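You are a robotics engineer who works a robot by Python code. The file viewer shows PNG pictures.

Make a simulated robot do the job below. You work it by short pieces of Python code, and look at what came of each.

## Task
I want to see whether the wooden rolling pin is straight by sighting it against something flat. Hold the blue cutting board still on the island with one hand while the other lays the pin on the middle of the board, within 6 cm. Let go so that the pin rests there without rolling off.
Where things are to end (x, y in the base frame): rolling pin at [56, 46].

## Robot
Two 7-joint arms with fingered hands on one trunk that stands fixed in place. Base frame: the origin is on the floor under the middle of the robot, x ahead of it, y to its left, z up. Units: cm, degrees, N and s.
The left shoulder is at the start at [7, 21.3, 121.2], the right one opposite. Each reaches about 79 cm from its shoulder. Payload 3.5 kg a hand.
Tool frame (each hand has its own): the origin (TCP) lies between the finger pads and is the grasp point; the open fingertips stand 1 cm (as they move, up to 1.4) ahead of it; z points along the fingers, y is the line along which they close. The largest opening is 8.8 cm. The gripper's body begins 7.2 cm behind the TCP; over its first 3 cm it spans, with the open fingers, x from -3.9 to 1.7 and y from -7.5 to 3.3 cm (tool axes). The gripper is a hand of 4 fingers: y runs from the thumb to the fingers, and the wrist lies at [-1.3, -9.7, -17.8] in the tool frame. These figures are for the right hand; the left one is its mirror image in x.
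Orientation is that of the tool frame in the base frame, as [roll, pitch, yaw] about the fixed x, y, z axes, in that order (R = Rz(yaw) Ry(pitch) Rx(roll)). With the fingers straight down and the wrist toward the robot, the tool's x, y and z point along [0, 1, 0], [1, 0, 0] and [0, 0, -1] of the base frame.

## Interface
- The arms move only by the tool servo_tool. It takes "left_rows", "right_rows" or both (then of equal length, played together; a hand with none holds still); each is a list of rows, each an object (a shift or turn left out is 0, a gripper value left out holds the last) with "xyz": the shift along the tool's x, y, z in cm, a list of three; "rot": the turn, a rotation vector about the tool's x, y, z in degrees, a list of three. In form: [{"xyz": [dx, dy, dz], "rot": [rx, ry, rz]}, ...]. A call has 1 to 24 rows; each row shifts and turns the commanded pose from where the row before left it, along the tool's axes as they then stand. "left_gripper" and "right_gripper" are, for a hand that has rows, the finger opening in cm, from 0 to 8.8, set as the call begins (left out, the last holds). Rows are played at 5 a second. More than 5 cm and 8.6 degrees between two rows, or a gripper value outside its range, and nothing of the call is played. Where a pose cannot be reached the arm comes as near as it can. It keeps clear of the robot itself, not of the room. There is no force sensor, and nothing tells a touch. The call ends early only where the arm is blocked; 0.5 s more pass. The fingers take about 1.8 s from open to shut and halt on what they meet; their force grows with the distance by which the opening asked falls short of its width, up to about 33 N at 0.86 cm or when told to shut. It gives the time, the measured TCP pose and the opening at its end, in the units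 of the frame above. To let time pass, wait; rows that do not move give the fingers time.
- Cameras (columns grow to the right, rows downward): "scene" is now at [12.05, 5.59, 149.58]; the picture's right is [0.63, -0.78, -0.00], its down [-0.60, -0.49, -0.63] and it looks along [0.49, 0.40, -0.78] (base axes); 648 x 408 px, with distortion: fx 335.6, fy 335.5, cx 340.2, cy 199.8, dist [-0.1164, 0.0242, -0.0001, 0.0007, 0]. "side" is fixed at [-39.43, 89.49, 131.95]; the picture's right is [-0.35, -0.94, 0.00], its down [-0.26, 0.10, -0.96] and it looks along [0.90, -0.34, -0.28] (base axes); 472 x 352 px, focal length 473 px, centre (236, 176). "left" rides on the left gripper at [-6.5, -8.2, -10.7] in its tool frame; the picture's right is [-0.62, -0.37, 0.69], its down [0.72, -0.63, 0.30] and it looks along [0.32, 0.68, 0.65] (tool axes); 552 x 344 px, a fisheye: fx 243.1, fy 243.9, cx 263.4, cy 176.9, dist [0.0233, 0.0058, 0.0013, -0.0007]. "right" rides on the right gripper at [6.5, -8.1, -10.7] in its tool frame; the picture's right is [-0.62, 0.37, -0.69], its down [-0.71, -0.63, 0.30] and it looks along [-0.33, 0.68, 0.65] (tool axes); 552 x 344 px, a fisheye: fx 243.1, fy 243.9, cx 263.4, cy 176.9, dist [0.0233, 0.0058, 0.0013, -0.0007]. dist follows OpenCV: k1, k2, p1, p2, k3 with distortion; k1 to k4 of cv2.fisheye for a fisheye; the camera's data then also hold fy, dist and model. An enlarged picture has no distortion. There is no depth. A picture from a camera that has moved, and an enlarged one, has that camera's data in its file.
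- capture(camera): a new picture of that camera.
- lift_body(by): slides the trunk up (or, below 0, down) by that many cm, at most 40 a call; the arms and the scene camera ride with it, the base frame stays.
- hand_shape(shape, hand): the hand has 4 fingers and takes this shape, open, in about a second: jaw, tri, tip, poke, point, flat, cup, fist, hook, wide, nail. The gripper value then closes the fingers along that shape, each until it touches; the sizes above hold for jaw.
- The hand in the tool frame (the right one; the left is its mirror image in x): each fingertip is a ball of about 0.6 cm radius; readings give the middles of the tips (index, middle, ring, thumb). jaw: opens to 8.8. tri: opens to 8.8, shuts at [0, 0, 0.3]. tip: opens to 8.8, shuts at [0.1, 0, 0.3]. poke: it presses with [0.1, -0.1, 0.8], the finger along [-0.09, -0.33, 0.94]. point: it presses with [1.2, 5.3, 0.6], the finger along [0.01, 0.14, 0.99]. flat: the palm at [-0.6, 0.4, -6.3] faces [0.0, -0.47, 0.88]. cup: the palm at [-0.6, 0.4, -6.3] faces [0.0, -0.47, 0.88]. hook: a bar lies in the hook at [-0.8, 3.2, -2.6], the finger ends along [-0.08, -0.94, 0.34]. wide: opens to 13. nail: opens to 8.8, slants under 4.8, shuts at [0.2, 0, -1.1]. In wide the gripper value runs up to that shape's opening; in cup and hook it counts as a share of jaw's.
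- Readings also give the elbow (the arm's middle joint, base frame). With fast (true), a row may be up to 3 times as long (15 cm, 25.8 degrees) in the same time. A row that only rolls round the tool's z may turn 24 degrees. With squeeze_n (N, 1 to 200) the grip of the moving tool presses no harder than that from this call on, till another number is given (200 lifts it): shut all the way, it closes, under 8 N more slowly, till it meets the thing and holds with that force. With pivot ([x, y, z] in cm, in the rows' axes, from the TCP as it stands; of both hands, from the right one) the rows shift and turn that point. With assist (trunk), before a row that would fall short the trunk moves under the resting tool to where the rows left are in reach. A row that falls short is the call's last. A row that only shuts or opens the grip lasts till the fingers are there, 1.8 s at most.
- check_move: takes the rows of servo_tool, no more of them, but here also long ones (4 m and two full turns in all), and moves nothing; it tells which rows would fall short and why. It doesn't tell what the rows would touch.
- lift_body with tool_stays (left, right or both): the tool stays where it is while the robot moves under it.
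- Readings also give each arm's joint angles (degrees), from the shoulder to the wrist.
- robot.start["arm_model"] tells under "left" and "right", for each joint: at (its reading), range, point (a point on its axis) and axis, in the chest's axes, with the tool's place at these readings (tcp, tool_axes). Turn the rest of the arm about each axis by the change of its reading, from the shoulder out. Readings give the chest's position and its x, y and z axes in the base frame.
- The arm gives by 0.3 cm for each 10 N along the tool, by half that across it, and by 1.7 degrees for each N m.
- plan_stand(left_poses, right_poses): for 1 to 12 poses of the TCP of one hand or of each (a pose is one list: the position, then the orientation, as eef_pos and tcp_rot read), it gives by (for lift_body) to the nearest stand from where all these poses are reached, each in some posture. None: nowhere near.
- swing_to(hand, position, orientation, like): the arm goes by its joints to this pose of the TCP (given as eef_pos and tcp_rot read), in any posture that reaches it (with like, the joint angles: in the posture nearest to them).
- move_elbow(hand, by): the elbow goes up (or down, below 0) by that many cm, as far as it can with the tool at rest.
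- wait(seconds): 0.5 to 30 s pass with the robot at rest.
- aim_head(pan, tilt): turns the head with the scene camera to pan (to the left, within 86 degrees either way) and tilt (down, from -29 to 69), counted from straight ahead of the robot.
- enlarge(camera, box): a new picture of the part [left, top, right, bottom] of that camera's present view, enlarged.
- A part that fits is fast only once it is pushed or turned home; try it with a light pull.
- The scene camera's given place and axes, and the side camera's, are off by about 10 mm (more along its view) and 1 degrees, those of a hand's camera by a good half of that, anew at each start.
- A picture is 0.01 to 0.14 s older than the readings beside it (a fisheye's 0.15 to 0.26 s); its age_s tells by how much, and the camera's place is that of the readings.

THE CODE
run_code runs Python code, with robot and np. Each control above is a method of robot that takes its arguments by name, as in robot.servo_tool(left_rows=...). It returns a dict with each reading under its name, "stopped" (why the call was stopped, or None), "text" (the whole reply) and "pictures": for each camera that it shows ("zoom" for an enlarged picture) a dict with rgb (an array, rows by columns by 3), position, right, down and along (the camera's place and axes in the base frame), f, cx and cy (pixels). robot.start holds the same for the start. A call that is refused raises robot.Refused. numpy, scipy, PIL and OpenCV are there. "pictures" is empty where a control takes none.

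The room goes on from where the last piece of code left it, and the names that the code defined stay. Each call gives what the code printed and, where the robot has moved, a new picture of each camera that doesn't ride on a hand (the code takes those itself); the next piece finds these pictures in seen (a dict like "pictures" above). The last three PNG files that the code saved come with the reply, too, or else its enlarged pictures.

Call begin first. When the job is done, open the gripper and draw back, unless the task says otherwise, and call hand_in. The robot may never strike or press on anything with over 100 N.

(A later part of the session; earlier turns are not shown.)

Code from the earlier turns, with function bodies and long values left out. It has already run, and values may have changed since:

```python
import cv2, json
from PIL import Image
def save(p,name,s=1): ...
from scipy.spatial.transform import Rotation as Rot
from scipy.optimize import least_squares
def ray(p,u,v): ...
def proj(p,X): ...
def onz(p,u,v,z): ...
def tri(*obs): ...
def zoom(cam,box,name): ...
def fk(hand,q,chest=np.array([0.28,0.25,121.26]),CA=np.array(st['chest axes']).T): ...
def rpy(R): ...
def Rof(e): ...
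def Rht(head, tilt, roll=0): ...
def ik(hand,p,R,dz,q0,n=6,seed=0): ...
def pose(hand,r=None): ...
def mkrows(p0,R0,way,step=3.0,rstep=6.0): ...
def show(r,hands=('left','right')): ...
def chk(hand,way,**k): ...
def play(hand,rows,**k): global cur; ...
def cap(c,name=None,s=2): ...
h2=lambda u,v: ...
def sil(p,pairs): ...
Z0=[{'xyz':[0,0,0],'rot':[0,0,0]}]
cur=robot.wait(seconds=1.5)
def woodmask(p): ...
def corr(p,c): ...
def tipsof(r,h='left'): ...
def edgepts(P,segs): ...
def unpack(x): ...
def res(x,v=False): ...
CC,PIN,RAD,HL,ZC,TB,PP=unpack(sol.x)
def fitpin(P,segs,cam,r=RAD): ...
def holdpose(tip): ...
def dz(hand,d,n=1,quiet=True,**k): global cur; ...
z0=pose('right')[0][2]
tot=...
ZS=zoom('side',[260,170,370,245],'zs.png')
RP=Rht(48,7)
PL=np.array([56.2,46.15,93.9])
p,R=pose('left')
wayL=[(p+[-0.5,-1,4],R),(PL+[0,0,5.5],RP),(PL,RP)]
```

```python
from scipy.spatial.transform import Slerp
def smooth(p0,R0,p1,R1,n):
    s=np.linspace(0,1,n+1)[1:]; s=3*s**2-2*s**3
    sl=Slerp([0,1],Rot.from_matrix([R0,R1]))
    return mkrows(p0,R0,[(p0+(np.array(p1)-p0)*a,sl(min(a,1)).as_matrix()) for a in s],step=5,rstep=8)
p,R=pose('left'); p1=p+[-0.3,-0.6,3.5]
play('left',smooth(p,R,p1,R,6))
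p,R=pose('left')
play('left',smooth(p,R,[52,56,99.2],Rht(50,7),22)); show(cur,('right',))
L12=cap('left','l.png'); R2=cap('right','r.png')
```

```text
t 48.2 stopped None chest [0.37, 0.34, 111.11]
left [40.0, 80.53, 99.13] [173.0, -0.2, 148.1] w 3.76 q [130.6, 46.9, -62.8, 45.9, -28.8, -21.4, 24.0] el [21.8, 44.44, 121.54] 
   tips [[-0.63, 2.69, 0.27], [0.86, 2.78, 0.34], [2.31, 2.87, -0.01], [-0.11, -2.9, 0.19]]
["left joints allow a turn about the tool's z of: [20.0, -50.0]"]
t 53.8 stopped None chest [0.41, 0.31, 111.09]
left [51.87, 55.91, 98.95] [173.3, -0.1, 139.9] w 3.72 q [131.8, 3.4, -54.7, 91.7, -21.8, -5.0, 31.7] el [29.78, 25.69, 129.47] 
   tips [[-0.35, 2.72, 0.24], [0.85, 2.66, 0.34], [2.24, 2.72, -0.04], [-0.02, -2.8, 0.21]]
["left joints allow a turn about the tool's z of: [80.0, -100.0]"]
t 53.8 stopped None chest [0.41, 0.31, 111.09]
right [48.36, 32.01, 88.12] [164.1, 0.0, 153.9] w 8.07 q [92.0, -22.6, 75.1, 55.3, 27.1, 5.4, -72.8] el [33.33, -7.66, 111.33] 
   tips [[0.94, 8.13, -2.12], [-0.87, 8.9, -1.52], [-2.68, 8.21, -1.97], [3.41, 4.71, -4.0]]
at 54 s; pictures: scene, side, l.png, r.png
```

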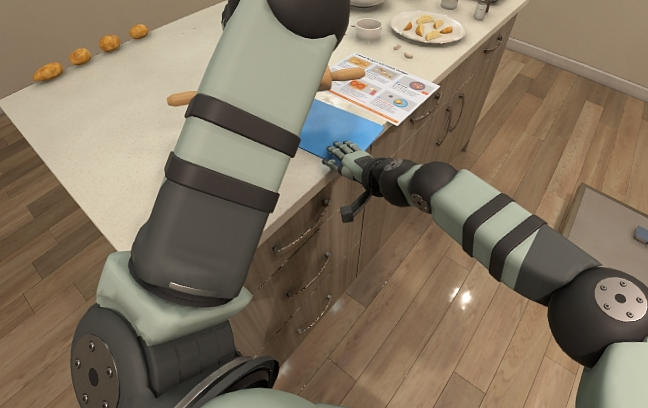

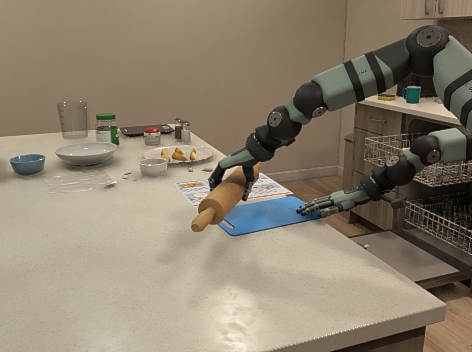

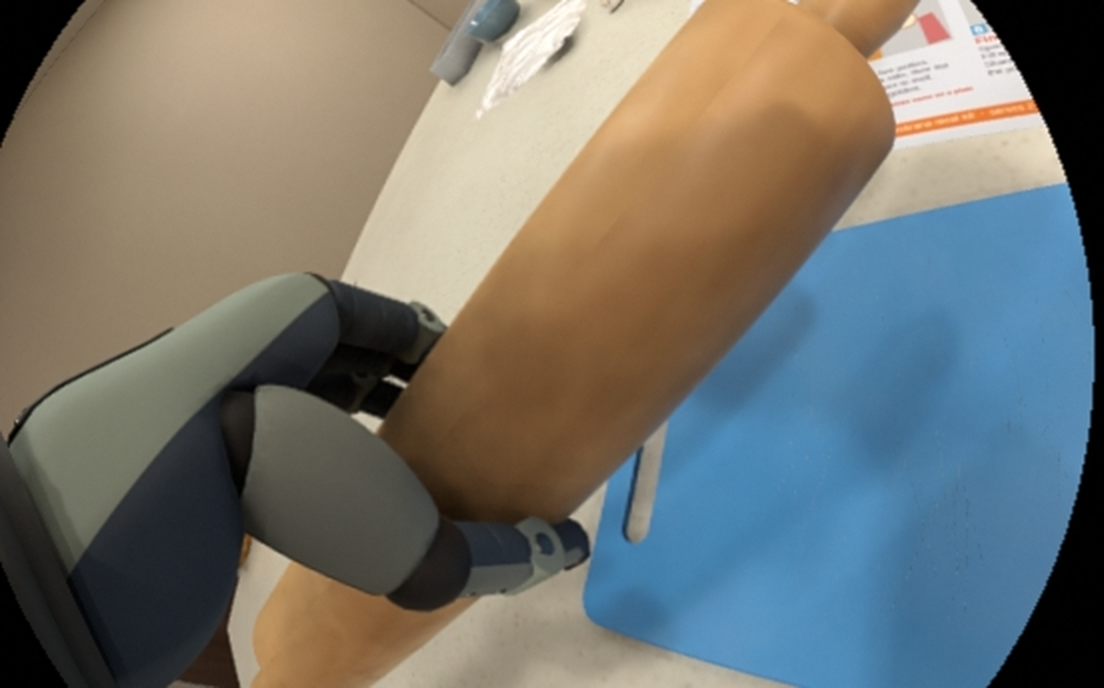

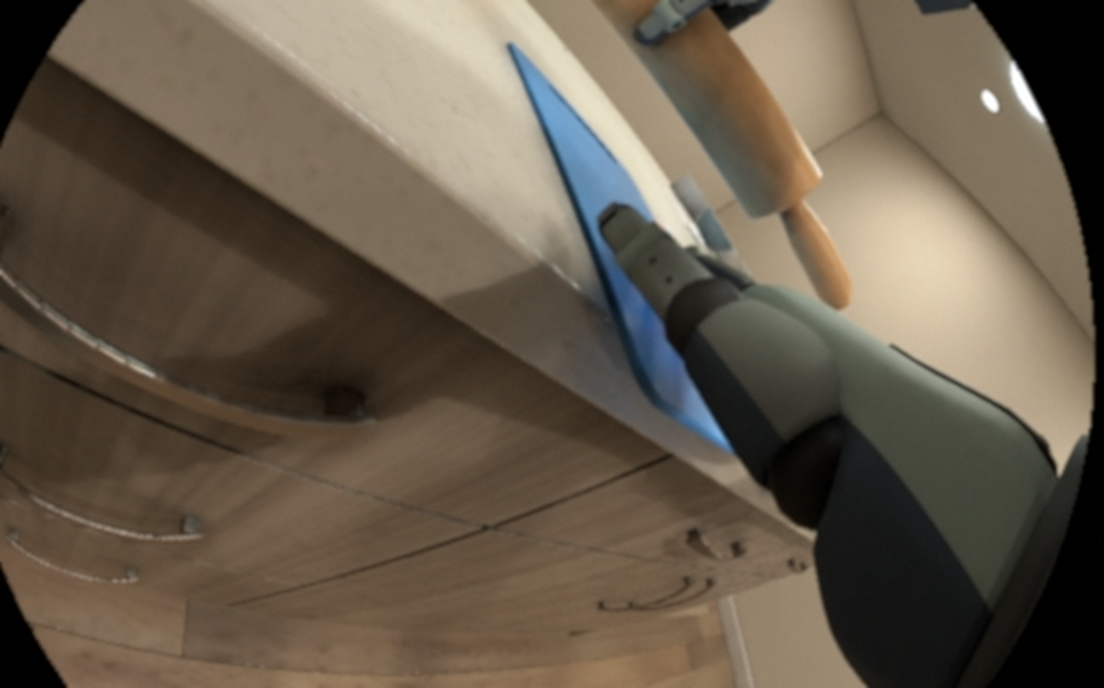

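```python
p,R=pose('left')
rows=smooth(p,R,[56.2,46.15,97.5],RP,14); print(robot.check_move(left_rows=rows)['text'])
play('left',rows)
p,R=pose('left')
play('left',smooth(p,R,[56.2,46.15,95.8],RP,5)); show(cur,('right',))
L13=cap('left','l.png'); R3=cap('right','r.png'); ZS=zoom('side',[200,140,360,260],'zs.png'); save(ZS,'zs.png',2)
```

```text
every row is in reach
left fingertips at the last pose, as now bent (base frame): [[58.4, 48.0, 97.7], [57.5, 48.8, 97.7], [56.5, 49.8, 98.0], [54.6, 44.1, 97.1]]
t 57.1 stopped None chest [0.44, 0.27, 111.09]
left [56.54, 46.16, 97.59] [172.9, 0.2, 137.9] w 3.72 q [130.7, -9.2, -45.9, 95.8, -15.7, -5.5, 41.1] el [30.75, 18.57, 129.01] 
   tips [[-0.6, 2.72, 0.33], [0.82, 2.69, 0.31], [2.41, 2.86, 0.02], [-0.02, -2.8, 0.21]]
["left joints allow a turn about the tool's z of: [100.0, -100.0]"]
t 58.6 stopped None chest [0.31, 0.23, 111.1]
left [55.91, 46.1, 95.75] [173.0, 0.1, 138.0] w 3.75 q [129.1, -9.0, -45.1, 97.3, -14.7, -2.5, 41.5] el [31.5, 18.76, 128.01] 
   tips [[-0.53, 2.67, 0.3], [0.91, 2.67, 0.3], [2.31, 2.8, -0.11], [-0.16, -2.73, 0.23]]
["left joints allow a turn about the tool's z of: [100.0, -110.0]"]
t 58.6 stopped None chest [0.31, 0.23, 111.1]
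right [48.44, 32.14, 88.13] [164.0, 0.0, 153.9] w 8.07 q [92.0, -22.6, 75.1, 55.3, 27.0, 5.5, -72.8] el [33.37, -7.5, 111.6] 
   tips [[0.94, 8.13, -2.12], [-0.84, 8.92, -1.55], [-2.68, 8.21, -1.97], [3.41, 4.71, -4.0]]
zs.png (352, 472, 3) {'position': array([-39.43,  89.49, 131.95]), 'right': array([-0.353 , -0.9356,  0.    ]), 'down': array([-0.263 ,  0.0992, -0.9597]), 'along': array([ 0.8979, -0.3388, -0.2811]), 'f': 1387.6, 'cx': 106.9, 'cy': 105.6, 'age_s': 0.031}
at 59 s; pictures: scene, side, l.png, r.png, zs.png
```

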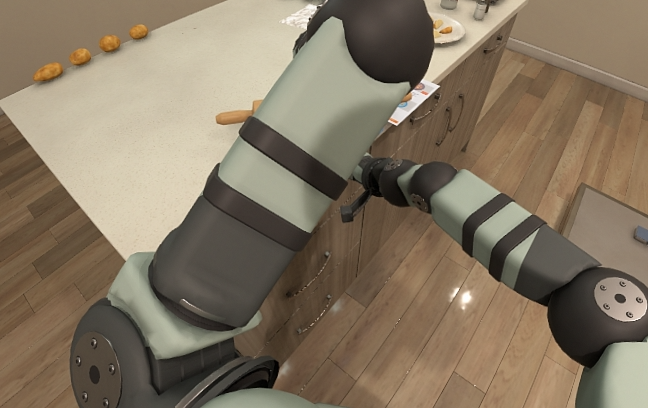

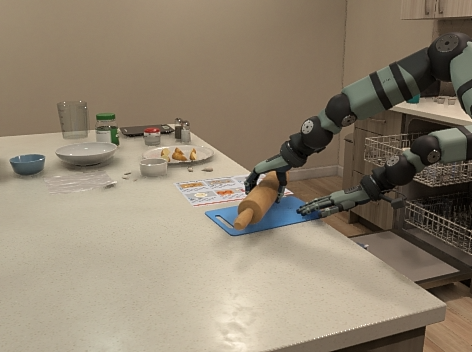

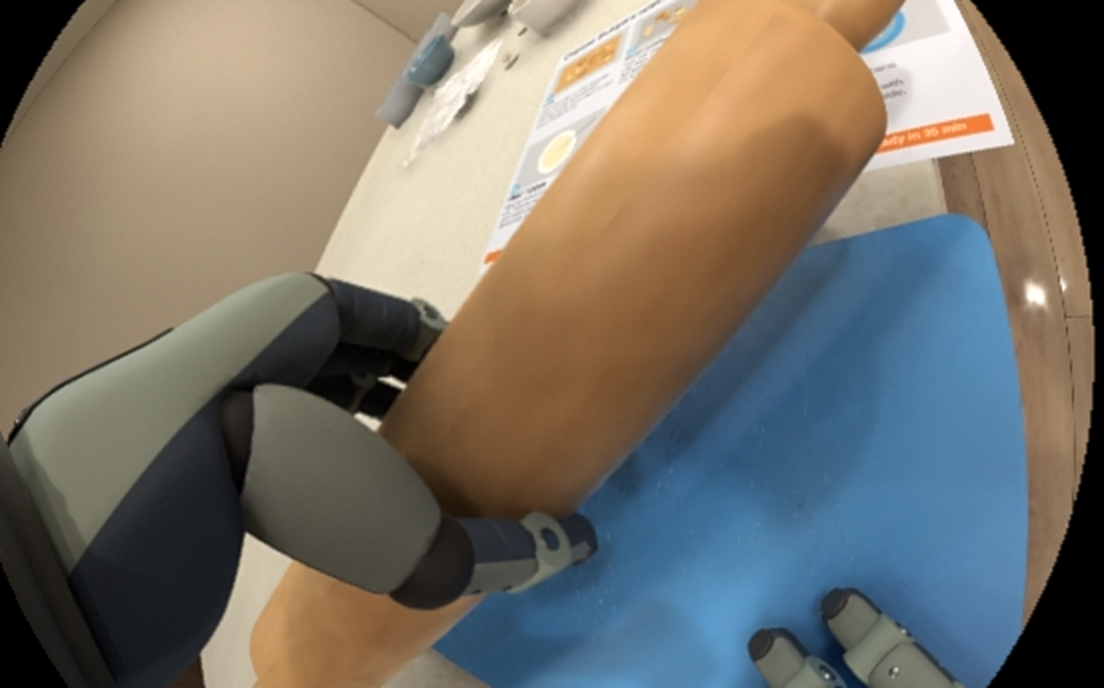

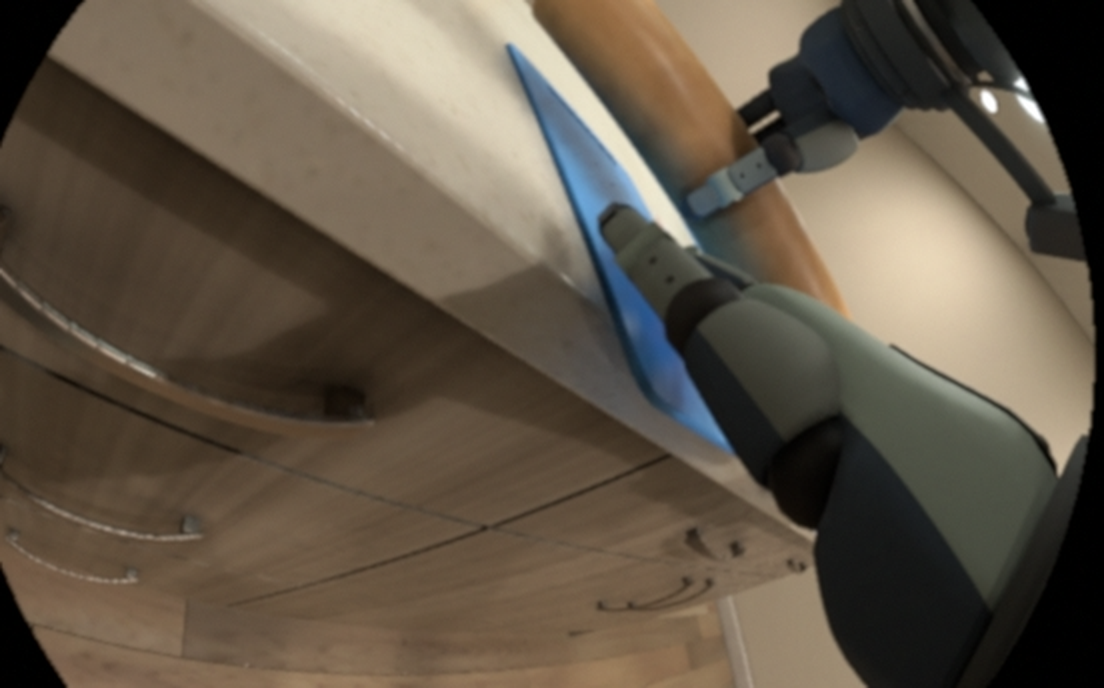

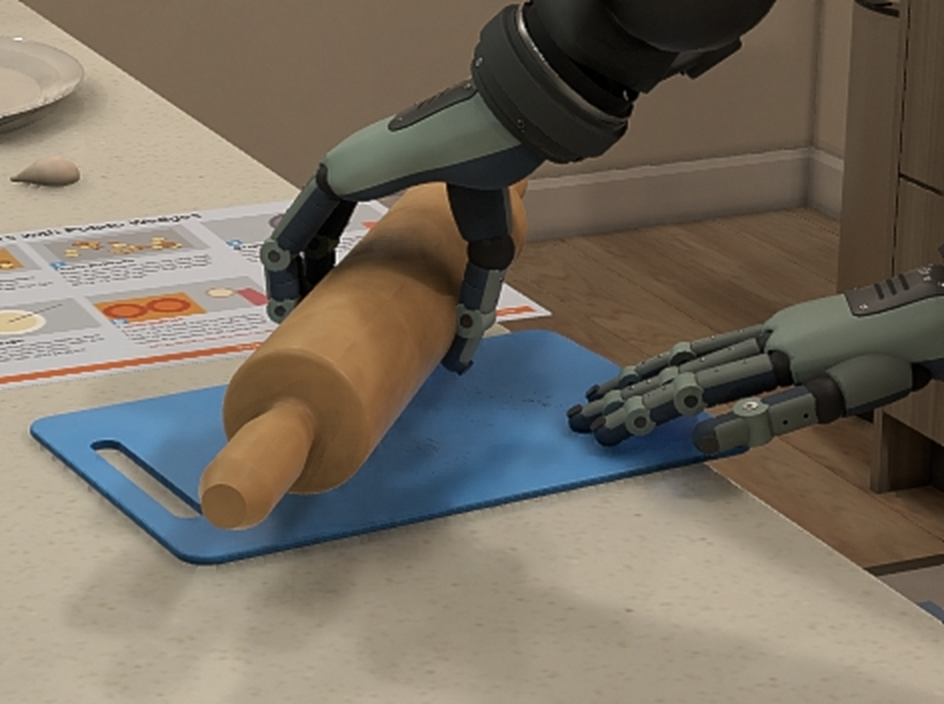

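```python
RP=Rht(40,7); p,R=pose('left')
rows=smooth(p,R,[56.1,46.2,95.6],RP,8); print(robot.check_move(left_rows=rows)['text'])
play('left',rows)
dz('left',94.5-pose('left')[0][2],4); show(cur)
L13=cap('left','l.png'); ZR=zoom('right',[240,0,440,170],'zr.png'); ZS=zoom('side',[200,140,360,260],'zs.png'); save(ZS,'zs.png',2)
```

```text
every row is in reach
left fingertips at the last pose, as now bent (base frame): [[58.6, 47.6, 95.7], [57.7, 48.7, 95.7], [56.9, 49.8, 96.1], [54.2, 44.4, 95.1]]
t 60.7 stopped None chest [0.3, 0.23, 111.12]
left [56.27, 46.24, 95.63] [173.0, -0.1, 130.5] w 3.74 q [128.8, -6.9, -47.2, 97.2, -20.7, 1.6, 34.0] el [31.24, 19.87, 128.02] 
   tips [[-0.53, 2.63, 0.31], [0.91, 2.67, 0.3], [2.29, 2.95, -0.02], [0.17, -2.72, 0.16]]
["left joints allow a turn about the tool's z of: [90.0, -110.0]"]
t 62.0 stopped None chest [0.35, 0.27, 111.11]
left [56.31, 46.27, 94.52] [173.0, -0.1, 130.5] w 3.75 q [127.7, -6.6, -46.7, 97.2, -20.0, 2.8, 34.3] el [31.51, 19.91, 127.66] 
   tips [[-0.53, 2.63, 0.31], [0.91, 2.67, 0.3], [2.29, 2.95, -0.02], [0.17, -2.82, 0.21]]
right [48.35, 32.0, 88.09] [164.2, -0.1, 153.9] w 8.07 q [92.0, -22.7, 75.0, 55.1, 27.3, 5.3, -72.8] el [32.96, -7.38, 111.34] 
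   tips [[0.94, 8.13, -2.12], [-0.94, 8.88, -1.81], [-2.63, 8.16, -2.17], [3.41, 4.71, -4.0]]
zr.png (552, 552, 3) {'position': array([37.75, 25.29, 96.17]), 'right': array([ 0.6302, -0.1233,  0.7667]), 'down': array([ 0.4109, -0.7849, -0.4639]), 'along': array([ 0.6589,  0.6073, -0.4439]), 'f': 455.7, 'cx': 52.7, 'cy': 531.4, 'age_s': 0.179}
zs.png (352, 472, 3) {'position': array([-39.43,  89.49, 131.95]), 'right': array([-0.353 , -0.9356,  0.    ]), 'down': array([-0.263 ,  0.0992, -0.9597]), 'along': array([ 0.8979, -0.3388, -0.2811]), 'f': 1387.6, 'cx': 106.9, 'cy': 105.6, 'age_s': 0.018}
at 62 s; pictures: scene, side, l.png, zr.png, zs.png
```

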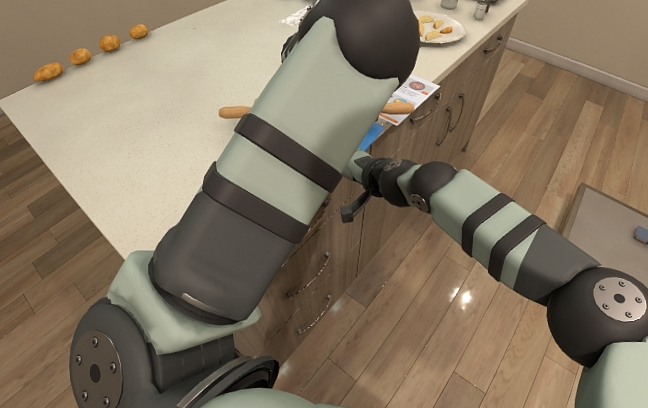

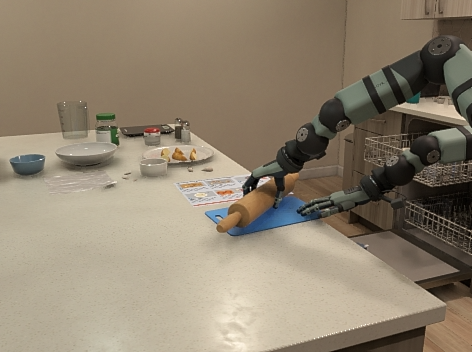

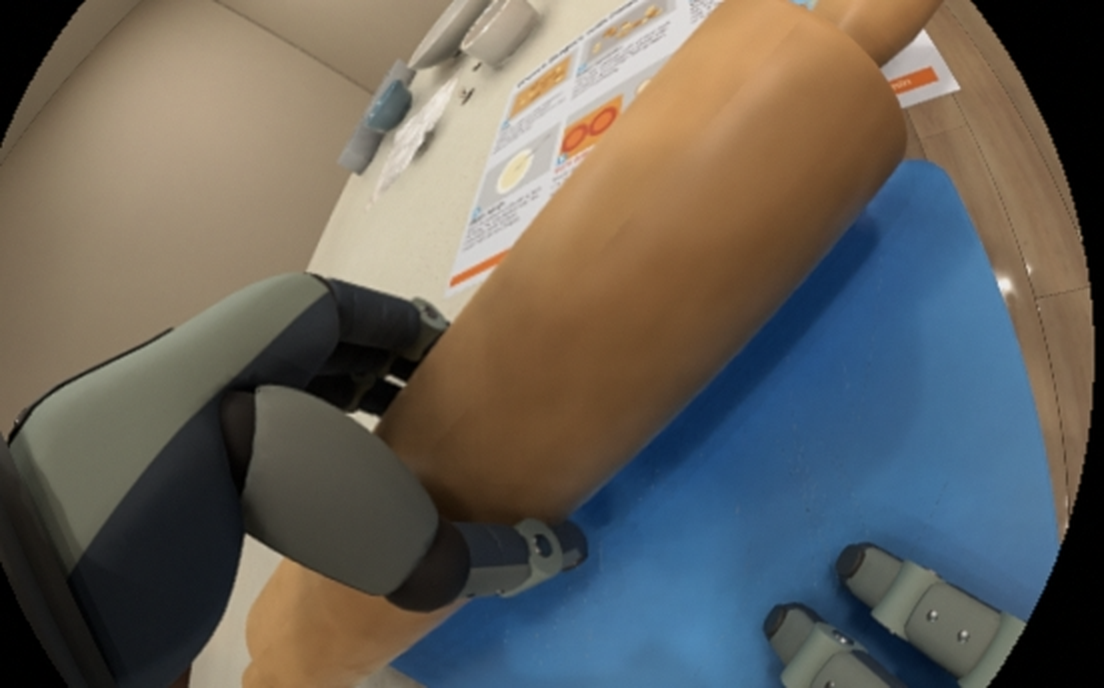

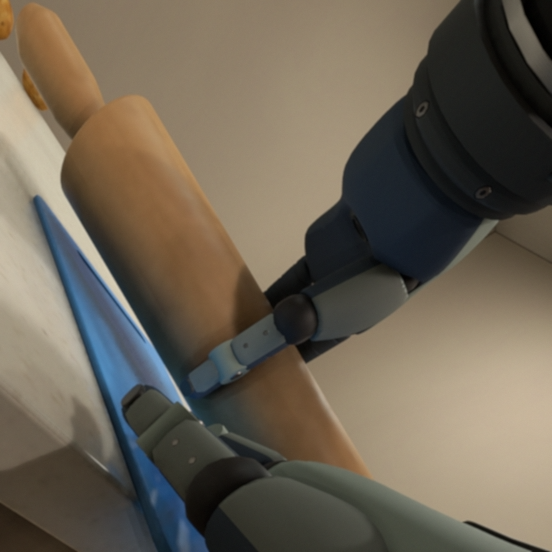

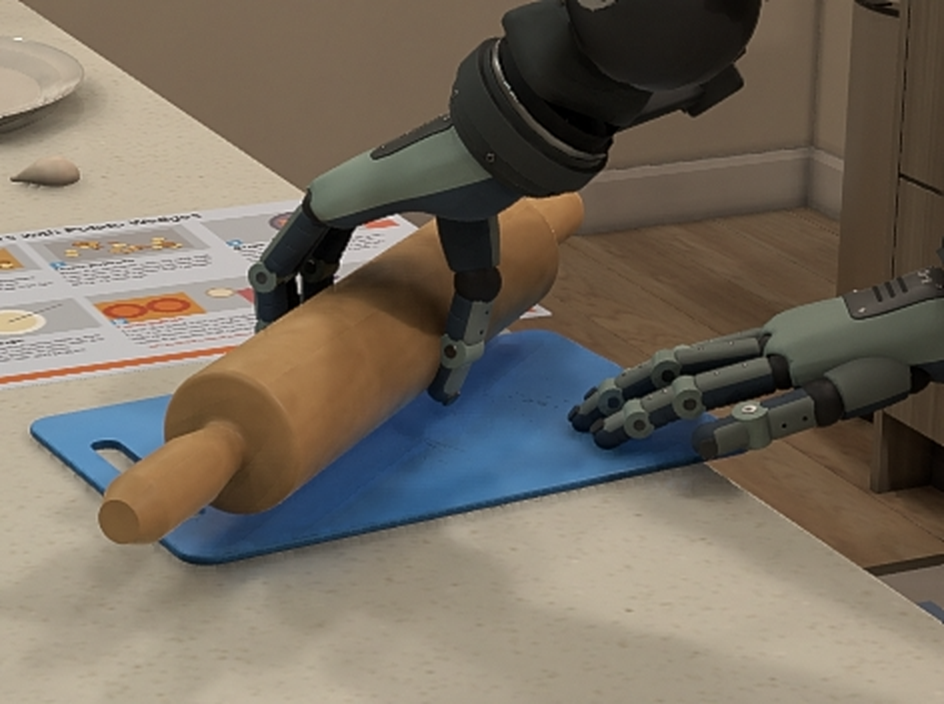

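```python
ZC=zoom('scene',[200,70,440,170],'zc.png'); save(ZC,'zc.png',2)
Zs=corr(ZS,CC['side'])
print(tri((Zs,*h2(120,519)),(corr(seen['scene'],CC['scene']),219.5,113)),tri((Zs,*h2(576,212)),(corr(seen['scene'],CC['scene']),413.5,108)))
print(tri((Zs,*h2(120,519)),(ZR,30,8)))
# pin in the hand from the left camera's silhouette
def inhand(P,r,segs):
    p,R=pose('left',r); rays=[ray(corr(P,CC['left']),*q) for q in edgepts(P,segs)]
    def f(x):
        a=p+R@np.array([0,x[0],x[1]]); u=R@np.array([1,x[2],x[3]]); o=[]
        for oo,d in rays:
            n=np.cross(d,u); n/=np.linalg.norm(n); o.append(abs((a-oo)@n)-RAD)
        return o
    s=least_squares(f,[0,-1,0,0]); x=s.x; u=R@np.array([1,x[2],x[3]])
    print(x.round(3),'axis pt',(p+R@np.array([0,x[0],x[1]])).round(2),'slope',np.degrees(u[2]).round(2),'rms',np.std(s.fun).round(3))
sg=[h2(680,40),h2(600,130),h2(540,215),h2(480,290),h2(265,595),h2(880,185),h2(800,290),h2(700,390),h2(620,470),h2(420,640)]
inhand(L13,cur,sg)
```

```text
zc.png (411, 648, 3) {'position': array([ 12.19,   5.69, 139.53]), 'right': array([ 6.287e-01, -7.777e-01, -7.000e-04]), 'down': array([-0.6056, -0.489 , -0.6278]), 'along': array([ 0.4878,  0.3951, -0.7784]), 'f': 875.5, 'cx': 380.4, 'cy': 420.3, 'age_s': 0.027}
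(array([41.89, 62.34, 95.93]), [0.04, 0.04]) (array([69.17, 30.79, 95.61]), [0.24, 0.24])
(array([41.33, 62.55, 96.84]), [0.63, 0.63])
[ 0.265 -1.155  0.013  0.017] axis pt [56.4  46.35 95.7 ] slope -0.79 rms 0.153
at 62 s; pictures: zc.png
```

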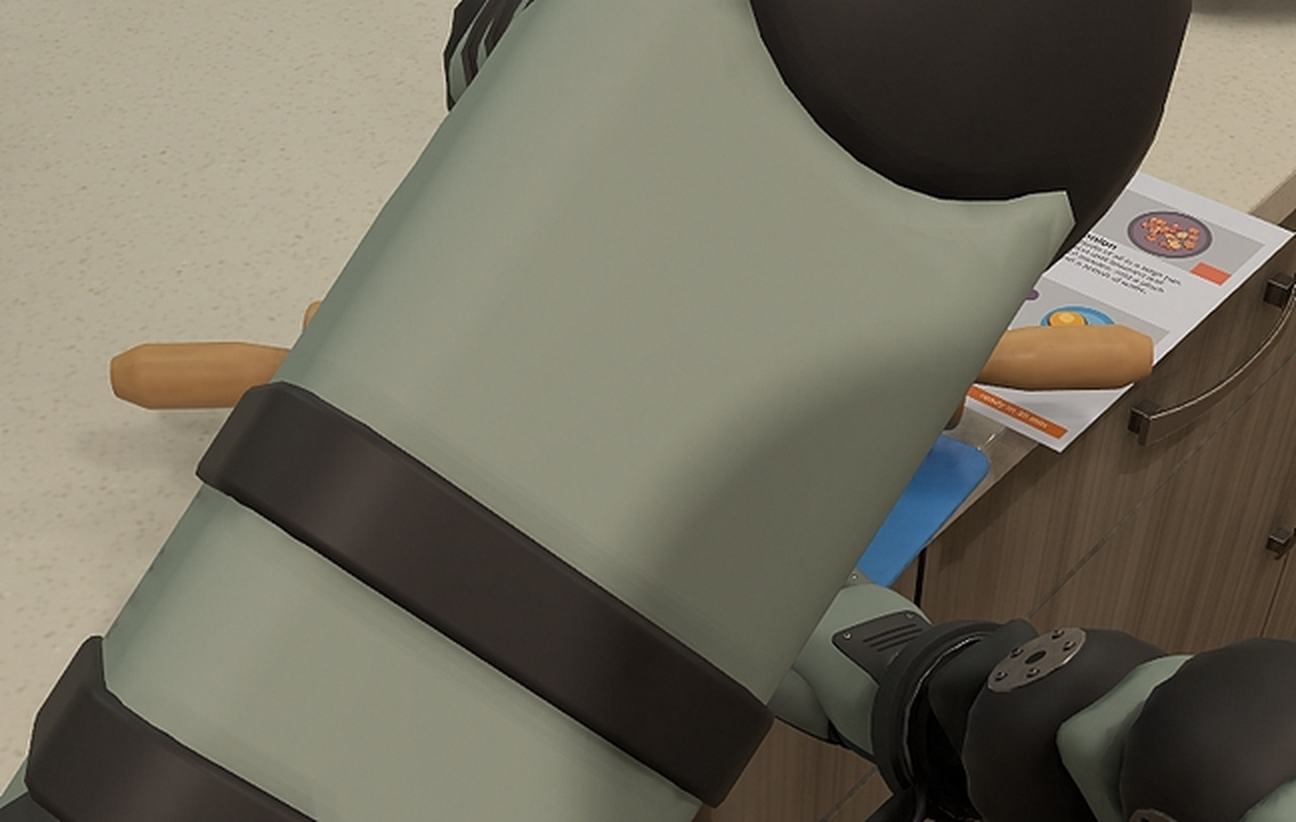

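```python
RP=Rht(40.5,1.5); p,R=pose('left')
rows=smooth(p,R,[56.35,46.1,94.1],RP,8); print(robot.check_move(left_rows=rows)['text'])
play('left',rows)
def snap():
    z=robot.enlarge(camera='side',box=[205,160,305,240])['pictures']['zoom']; return z
def endpos(z):
    im=cv2.GaussianBlur(z['rgb'].astype(np.float32),(0,0),0.8)
    m=(((im[...,0]-im[...,2])/(im[...,0]+1e-3)>0.36)&(im[...,0]>45)).astype(np.uint8)
    m=cv2.morphologyEx(m,cv2.MORPH_OPEN,np.ones((9,9),np.uint8))
    n,lab,stt,cen=cv2.connectedComponentsWithStats(m); out=[]
    big=[i for i in range(1,n) if stt[i,4]>1500]; mm=np.isin(lab,big); ys,xs=np.nonzero(mm)
    a=xs<xs.min()+25; b=xs>xs.max()-25
    return np.round([xs[a].mean(),ys[a].mean(),xs[b].mean(),ys[b].mean()],1)
z=snap(); print(z['f'],endpos(z)); hist=[z]
for i in range(4):
    dz('left',-0.22,2); z=snap(); hist.append(z)
    print(cur['left_eef_pos'],cur['left_tcp_rot'],cur['left_gripper_width'],endpos(z),cur['left_fingertips'][1],cur['left_fingertips'][3])
ZR=zoom('right',[240,0,440,170],'zr.png'); save(z,'zs.png',2); L14=cap('left','l.png')
```

```text
every row is in reach
left fingertips at the last pose, as now bent (base frame): [[58.6, 47.4, 93.9], [57.8, 48.5, 93.9], [57.0, 49.7, 94.2], [54.1, 44.4, 93.8]]
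t 64.1 stopped None chest [0.31, 0.24, 111.11]
left [56.37, 46.0, 94.08] [178.2, 0.1, 130.0] w 3.75 q [127.5, -3.8, -46.5, 92.6, -23.0, -4.4, 33.4] el [31.9, 21.23, 127.54] 
   tips [[-0.53, 2.63, 0.31], [0.91, 2.67, 0.3], [2.34, 2.81, -0.05], [-0.05, -2.9, 0.16]]
["left joints allow a turn about the tool's z of: [80.0, -100.0]"]
2081.4 [ 93.9 308.9 459.3 134.8]
[56.4, 45.99, 93.72] [178.2, 0.0, 130.0] 3.75 [ 95.8 315.5 459.2 134.3] [0.91, 2.67, 0.3] [-0.05, -2.9, 0.16]
[56.25, 46.13, 93.65] [178.2, 0.0, 130.0] 3.74 [ 86.9 320.6 459.2 134.3] [0.91, 2.67, 0.3] [0.05, -2.73, 0.17]
[56.24, 46.11, 93.36] [178.2, 0.0, 130.0] 3.74 [ 86.1 319.2 459.2 134.4] [0.91, 2.67, 0.3] [0.05, -2.73, 0.17]
[56.25, 46.08, 93.33] [178.2, 0.1, 130.0] 3.72 [ 85.8 317.2 459.2 134.3] [0.91, 2.67, 0.3] [0.05, -2.73, 0.17]
zr.png (552, 552, 3) {'position': array([37.75, 25.29, 96.15]), 'right': array([ 0.6289, -0.1242,  0.7675]), 'down': array([ 0.4106, -0.7852, -0.4636]), 'along': array([ 0.6601,  0.6067, -0.4429]), 'f': 455.7, 'cx': 52.7, 'cy': 531.4, 'age_s': 0.153}
at 67 s; pictures: scene, side, zr.png, zs.png, l.png
```

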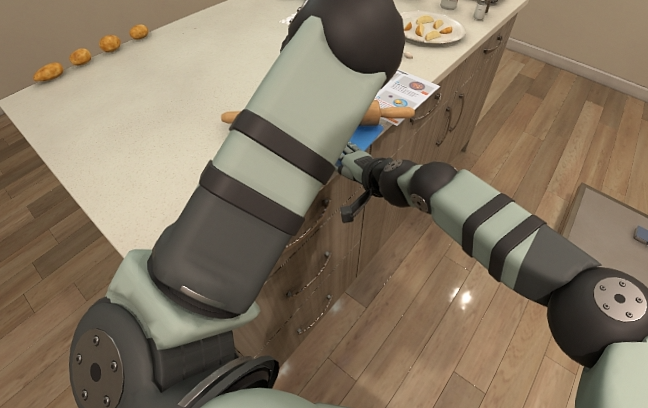

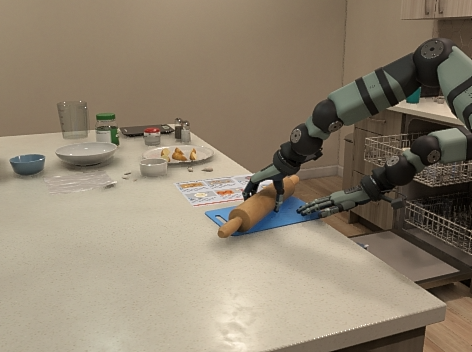

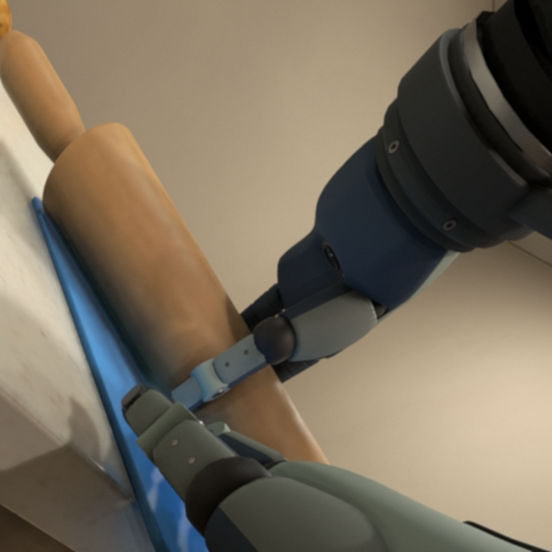

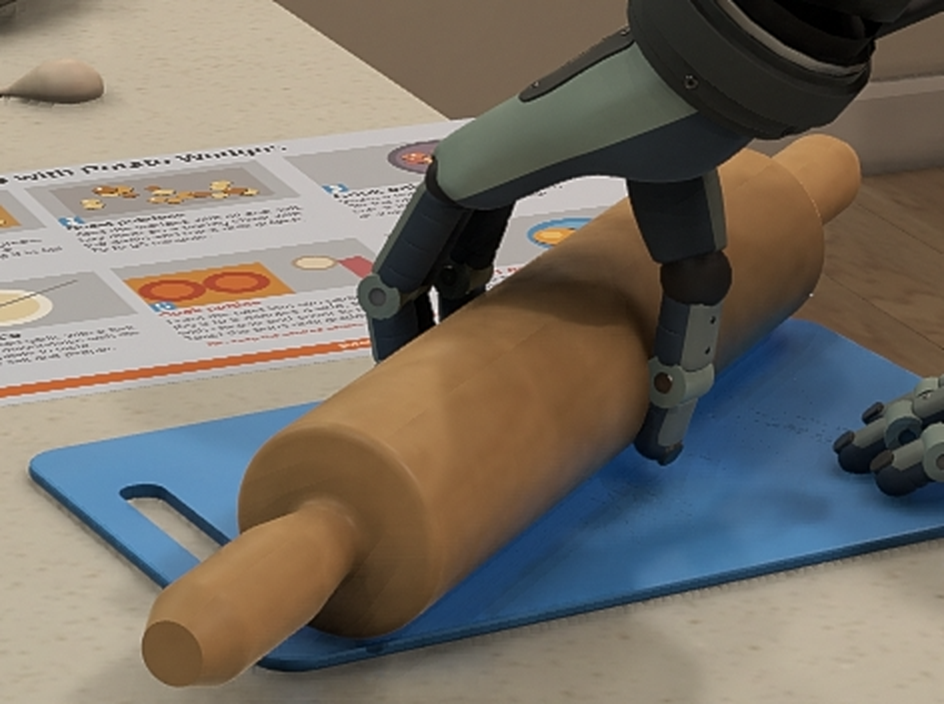

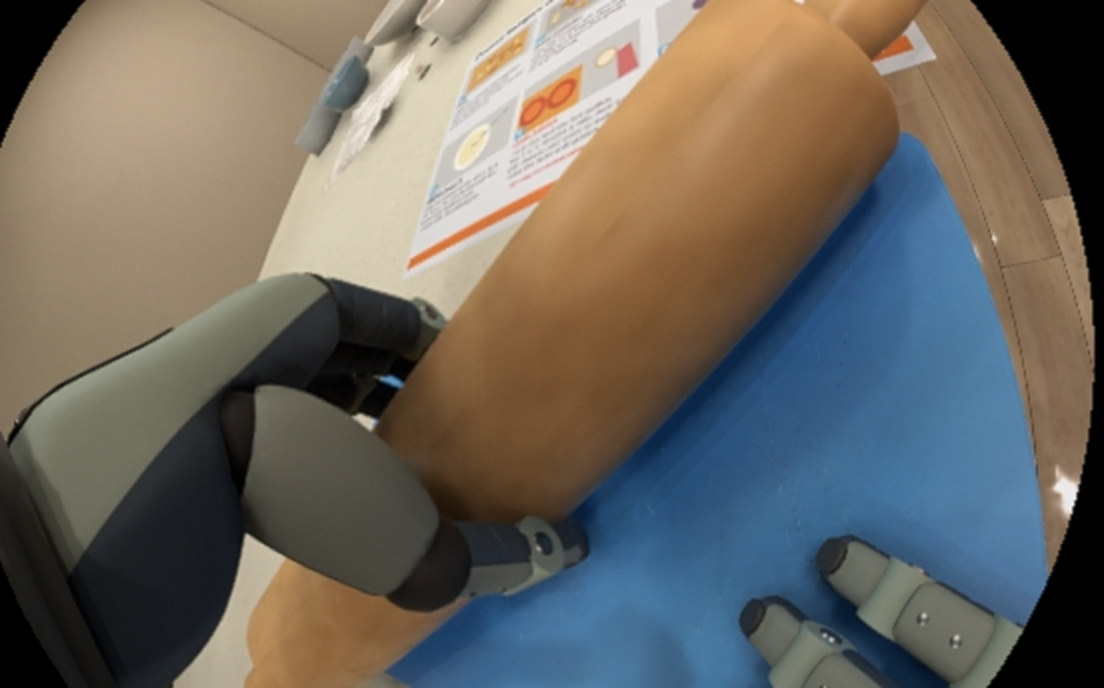

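```python
def shift(a,b,box):
    l,t,r_,bt=box; g=lambda z:cv2.GaussianBlur(cv2.cvtColor(z['rgb'],cv2.COLOR_RGB2GRAY).astype(np.float32),(0,0),0.8)
    A=g(a)[t:bt,l:r_]; B=g(b)[t-15:bt+15,l-15:r_+15]
    A=cv2.resize(A,None,fx=4,fy=4,interpolation=cv2.INTER_CUBIC);B=cv2.resize(B,None,fx=4,fy=4,interpolation=cv2.INTER_CUBIC)
    m=cv2.matchTemplate(B,A,cv2.TM_CCOEFF_NORMED); y,x=np.unravel_index(m.argmax(),m.shape); return (x/4-15,y/4-15)
ref=hist[-1]
dz('left',-0.18,2); hist.append(snap()); print(cur['left_eef_pos'],cur['left_fingertips'])
for z in hist: print(shift(ref,z,(72,300,112,335)),shift(ref,z,(402,64,434,96)),shift(ref,z,(320,180,360,200)))
save(hist[-1],'zs.png',2)
```

```text
[56.38, 46.07, 93.0] [[-0.57, 2.17, 0.27], [0.87, 2.12, 0.2], [2.31, 2.25, -0.02], [0.11, -2.03, 0.08]]
(np.float64(8.5), np.float64(-6.5)) (np.float64(-5.25), np.float64(-15.0)) (np.float64(0.5), np.float64(-15.0))
(np.float64(10.25), np.float64(-0.75)) (np.float64(-1.25), np.float64(-11.5)) (np.float64(2.0), np.float64(-10.0))
(np.float64(1.5), np.float64(4.0)) (np.float64(2.0), np.float64(-10.25)) (np.float64(0.25), np.float64(-7.0))
(np.float64(0.75), np.float64(2.0)) (np.float64(0.75), np.float64(-2.5)) (np.float64(0.75), np.float64(-1.75))
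(np.float64(0.0), np.float64(0.0)) (np.float64(0.0), np.float64(0.0)) (np.float64(0.0), np.float64(0.0))
(np.float64(-15.0), np.float64(8.25)) (np.float64(4.5), np.float64(3.0)) (np.float64(-6.75), np.float64(3.5))
at 68 s; pictures: scene, side, zs.png
```

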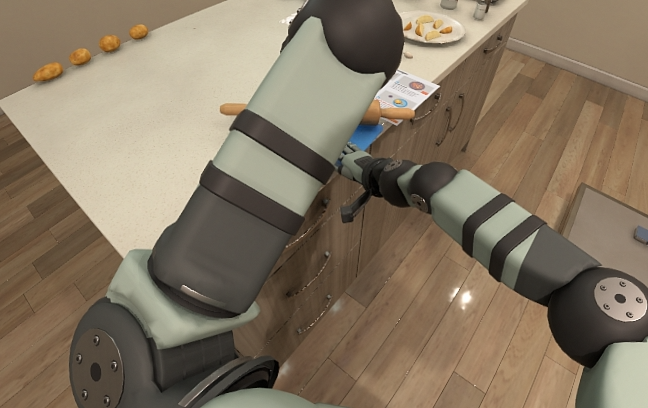

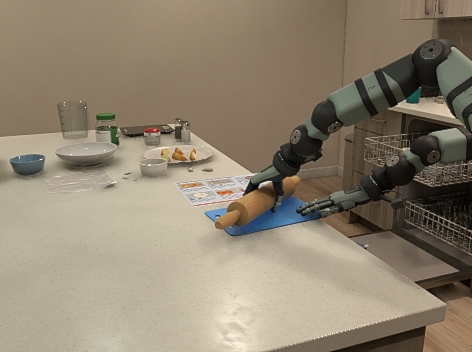

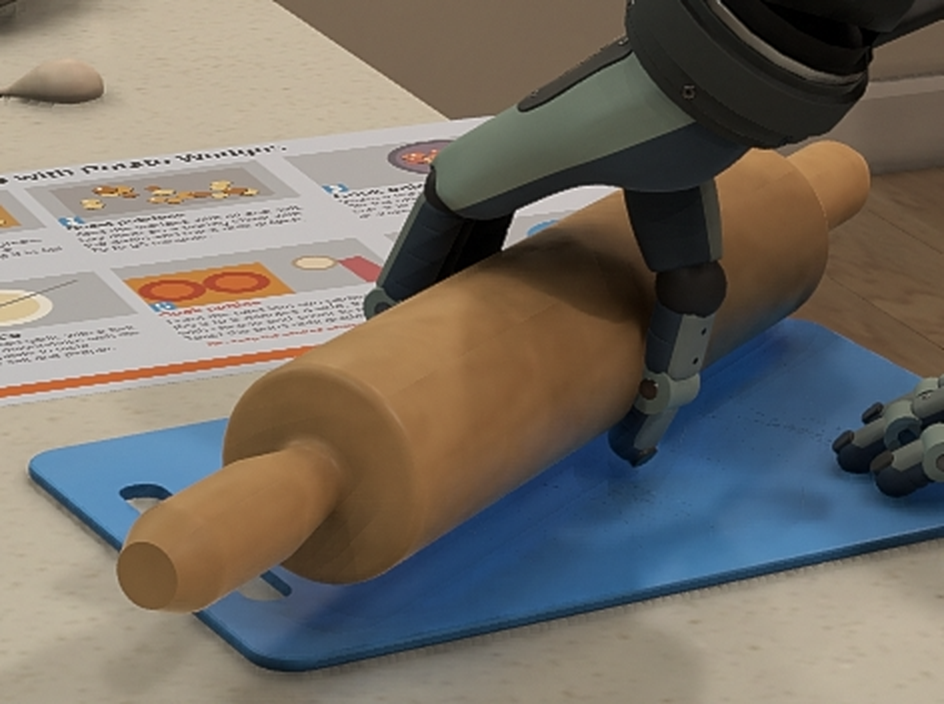

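```python
show(cur)
hs=[]
for w in (2.4,2.8,3.2,3.6):
    cur=robot.servo_tool(left_rows=Z0*2,left_gripper=w); z=snap(); hs.append(z)
    print(w,cur['time'],cur['left_eef_pos'],cur['left_gripper_width'],endpos(z)[:2],cur['left_fingertips'])
Image.fromarray(np.vstack([np.hstack([hs[0]['rgb'],hs[1]['rgb']]),np.hstack([hs[2]['rgb'],hs[3]['rgb']])])).save('m.png')
```

```text
t 68.3 stopped None chest [0.33, 0.24, 111.11]
left [56.38, 46.07, 93.0] [178.4, 0.1, 130.1] w 3.45 q [126.3, -3.6, -45.9, 92.7, -22.3, -3.1, 33.6] el [32.1, 21.73, 127.13] 
   tips [[-0.57, 2.17, 0.27], [0.87, 2.12, 0.2], [2.31, 2.25, -0.02], [0.11, -2.03, 0.08]]
right [48.33, 32.04, 88.23] [164.1, 0.1, 153.7] w 0.0 q [91.9, -22.6, 75.0, 55.4, 27.0, 5.5, -72.8] el [33.31, -7.31, 111.34] 
   tips [[1.01, 8.1, -2.1], [-0.85, 8.89, -1.66], [-2.78, 8.2, -1.87], [3.41, 4.71, -4.0]]
2.4 69.2 [56.34, 46.0, 93.06] 3.42 [ 87.  280.1] [[-0.43, 2.14, 0.21], [0.86, 1.96, 0.19], [2.32, 2.2, 0.08], [-0.01, -2.07, 0.07]]
2.8 70.1 [56.34, 46.01, 93.05] 3.52 [ 86.  279.7] [[-0.46, 2.15, 0.18], [0.86, 1.96, 0.19], [2.28, 2.06, -0.02], [0.02, -2.17, 0.11]]
3.2 71.0 [56.34, 46.0, 93.06] 3.63 [ 87.9 277.7] [[-0.57, 2.32, 0.3], [0.86, 2.12, 0.17], [2.3, 2.22, -0.01], [0.01, -2.37, 0.12]]
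3.6 72.6 [56.32, 46.02, 93.02] 3.71 [ 92.  289.6] [[-0.51, 2.55, 0.34], [0.88, 2.21, 0.31], [2.27, 2.32, 0.08], [0.03, -2.49, 0.25]]
at 73 s; pictures: scene, side, m.png
```

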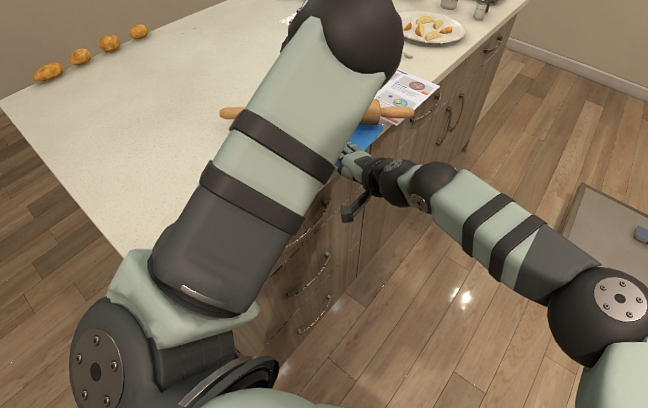

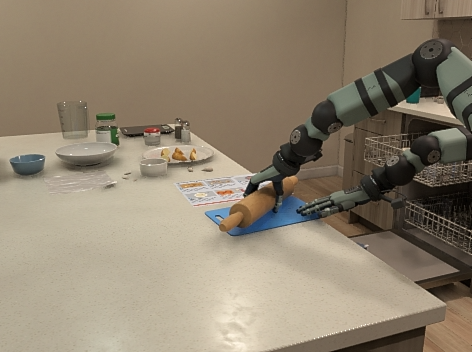

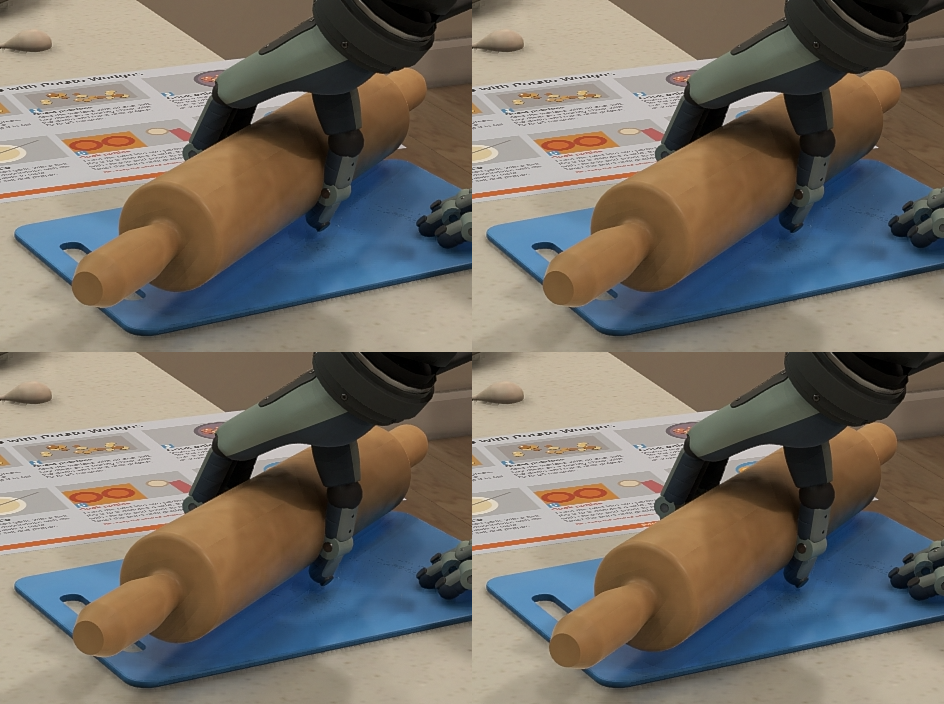

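```python
def grid(hs,name='m.png'):
    Image.fromarray(np.vstack([np.hstack([hs[i]['rgb'],hs[i+1]['rgb']]) for i in range(0,len(hs),2)])).save(name)
hs=[]
for w in (3.95,4.3,4.65,5.0,5.35,5.7):
    cur=robot.servo_tool(left_rows=Z0*2,left_gripper=w); z=snap(); hs.append(z)
    print(w,cur['time'],cur['left_eef_pos'],cur['left_gripper_width'],endpos(z)[:2],cur['left_fingertips'])
grid(hs); show(cur,('right',))
```

```text
3.95 73.5 [56.33, 46.04, 93.01] 4.16 [105.9 320.1] [[-0.5, 2.71, 0.31], [0.98, 2.52, 0.4], [2.3, 2.52, 0.01], [-0.15, -3.03, 0.35]]
4.3 75.2 [56.38, 46.03, 93.0] 4.21 [104.8 320.1] [[-0.5, 2.71, 0.31], [0.9, 2.45, 0.44], [2.27, 2.63, 0.02], [-0.15, -3.03, 0.35]]
4.65 76.1 [56.27, 46.1, 93.05] 4.53 [103.8 320.2] [[-0.54, 2.96, 0.33], [0.94, 2.69, 0.42], [2.33, 2.96, 0.06], [-0.08, -3.14, 0.28]]
5.0 76.8 [56.27, 46.09, 93.07] 4.98 [103.  320.4] [[-0.53, 3.03, 0.29], [1.06, 3.12, 0.33], [2.3, 3.06, -0.02], [-0.03, -3.2, 0.31]]
5.35 77.7 [56.26, 46.07, 93.09] 5.37 [102.9 320.1] [[-0.51, 3.24, 0.33], [1.05, 3.32, 0.27], [2.27, 3.36, 0.0], [0.01, -3.25, 0.25]]
5.7 78.6 [56.27, 46.12, 93.05] 5.73 [103.  320.3] [[-0.49, 3.36, 0.39], [1.06, 3.47, 0.32], [2.32, 3.48, -0.02], [0.02, -3.49, 0.26]]
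t 78.6 stopped None chest [0.28, 0.14, 111.19]
right [48.39, 31.93, 88.19] [164.2, 0.1, 153.8] w 8.06 q [91.9, -22.8, 75.0, 54.9, 27.2, 5.2, -72.8] el [33.33, -7.18, 111.45] 
   tips [[0.97, 8.0, -2.16], [-0.91, 8.91, -1.8], [-2.89, 8.23, -2.1], [3.41, 4.71, -4.0]]
at 79 s; pictures: scene, side, m.png
```

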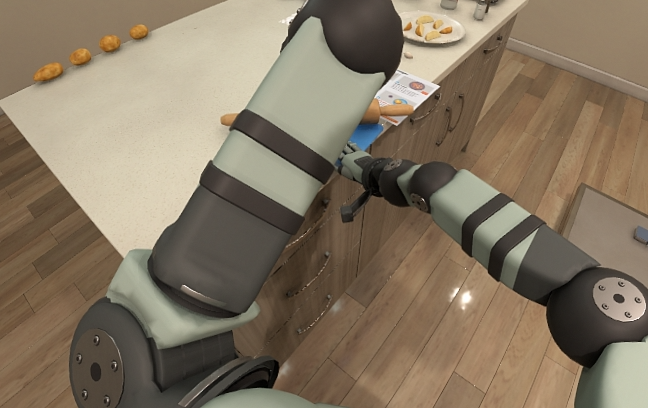

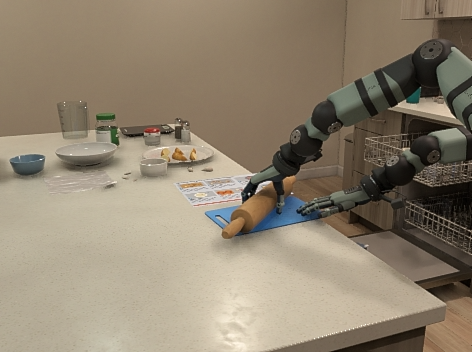

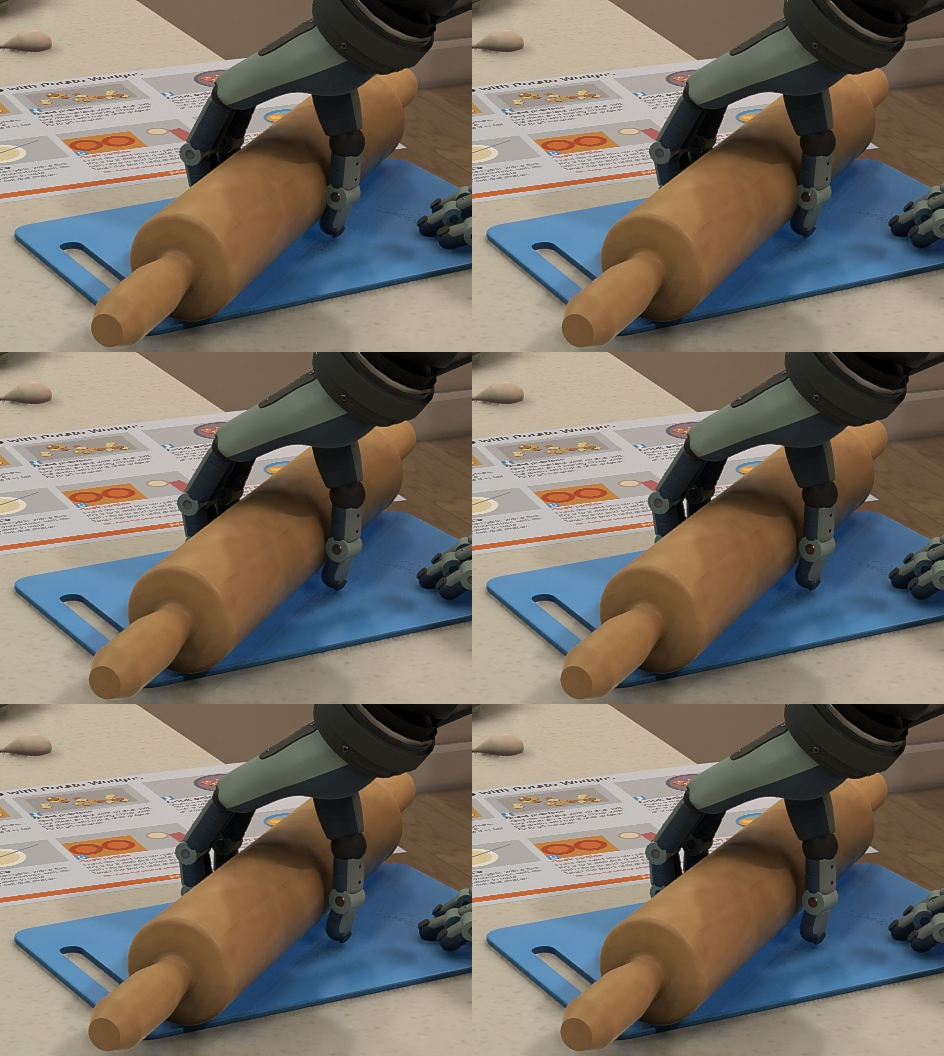

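```python
ref=hs[-1]; hs=[]
for w in (6.3,7.1,8.2):
    cur=robot.servo_tool(left_rows=Z0*2,left_gripper=w); z=snap(); hs.append(z)
    print(w,cur['time'],cur['left_gripper_width'],shift(ref,z,(85,305,125,335)),shift(ref,z,(390,64,425,96)))
cur=robot.wait(seconds=2); z=snap(); hs.append(z); print(shift(ref,z,(85,305,125,335)),shift(ref,z,(390,64,425,96)))
grid(hs); show(cur); L15=cap('left','l.png')
```

```text
6.3 79.4 6.31 (np.float64(0.0), np.float64(0.0)) (np.float64(0.25), np.float64(-0.5))
7.1 80.5 7.17 (np.float64(0.0), np.float64(0.0)) (np.float64(0.25), np.float64(-0.25))
8.2 81.7 7.91 (np.float64(0.0), np.float64(0.0)) (np.float64(0.0), np.float64(-0.25))
(np.float64(0.0), np.float64(0.0)) (np.float64(0.0), np.float64(-0.25))
t 83.7 stopped None chest [0.28, 0.14, 111.2]
left [56.27, 46.11, 93.06] [178.3, -0.1, 130.0] w 7.91 q [126.3, -3.6, -45.9, 92.7, -22.2, -3.1, 33.6] el [31.93, 21.42, 126.95] 
   tips [[-0.5, 4.68, 0.29], [1.02, 4.69, 0.28], [2.26, 4.66, 0.03], [-0.01, -4.68, 0.23]]
right [48.29, 32.03, 88.16] [164.2, 0.0, 153.8] w 8.05 q [91.9, -22.8, 75.0, 54.9, 27.2, 5.2, -72.8] el [33.33, -7.18, 111.45] 
   tips [[0.99, 8.12, -2.13], [-0.87, 8.95, -1.7], [-2.89, 8.23, -2.1], [3.41, 4.71, -4.0]]
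at 84 s; pictures: scene, side, m.png, l.png
```

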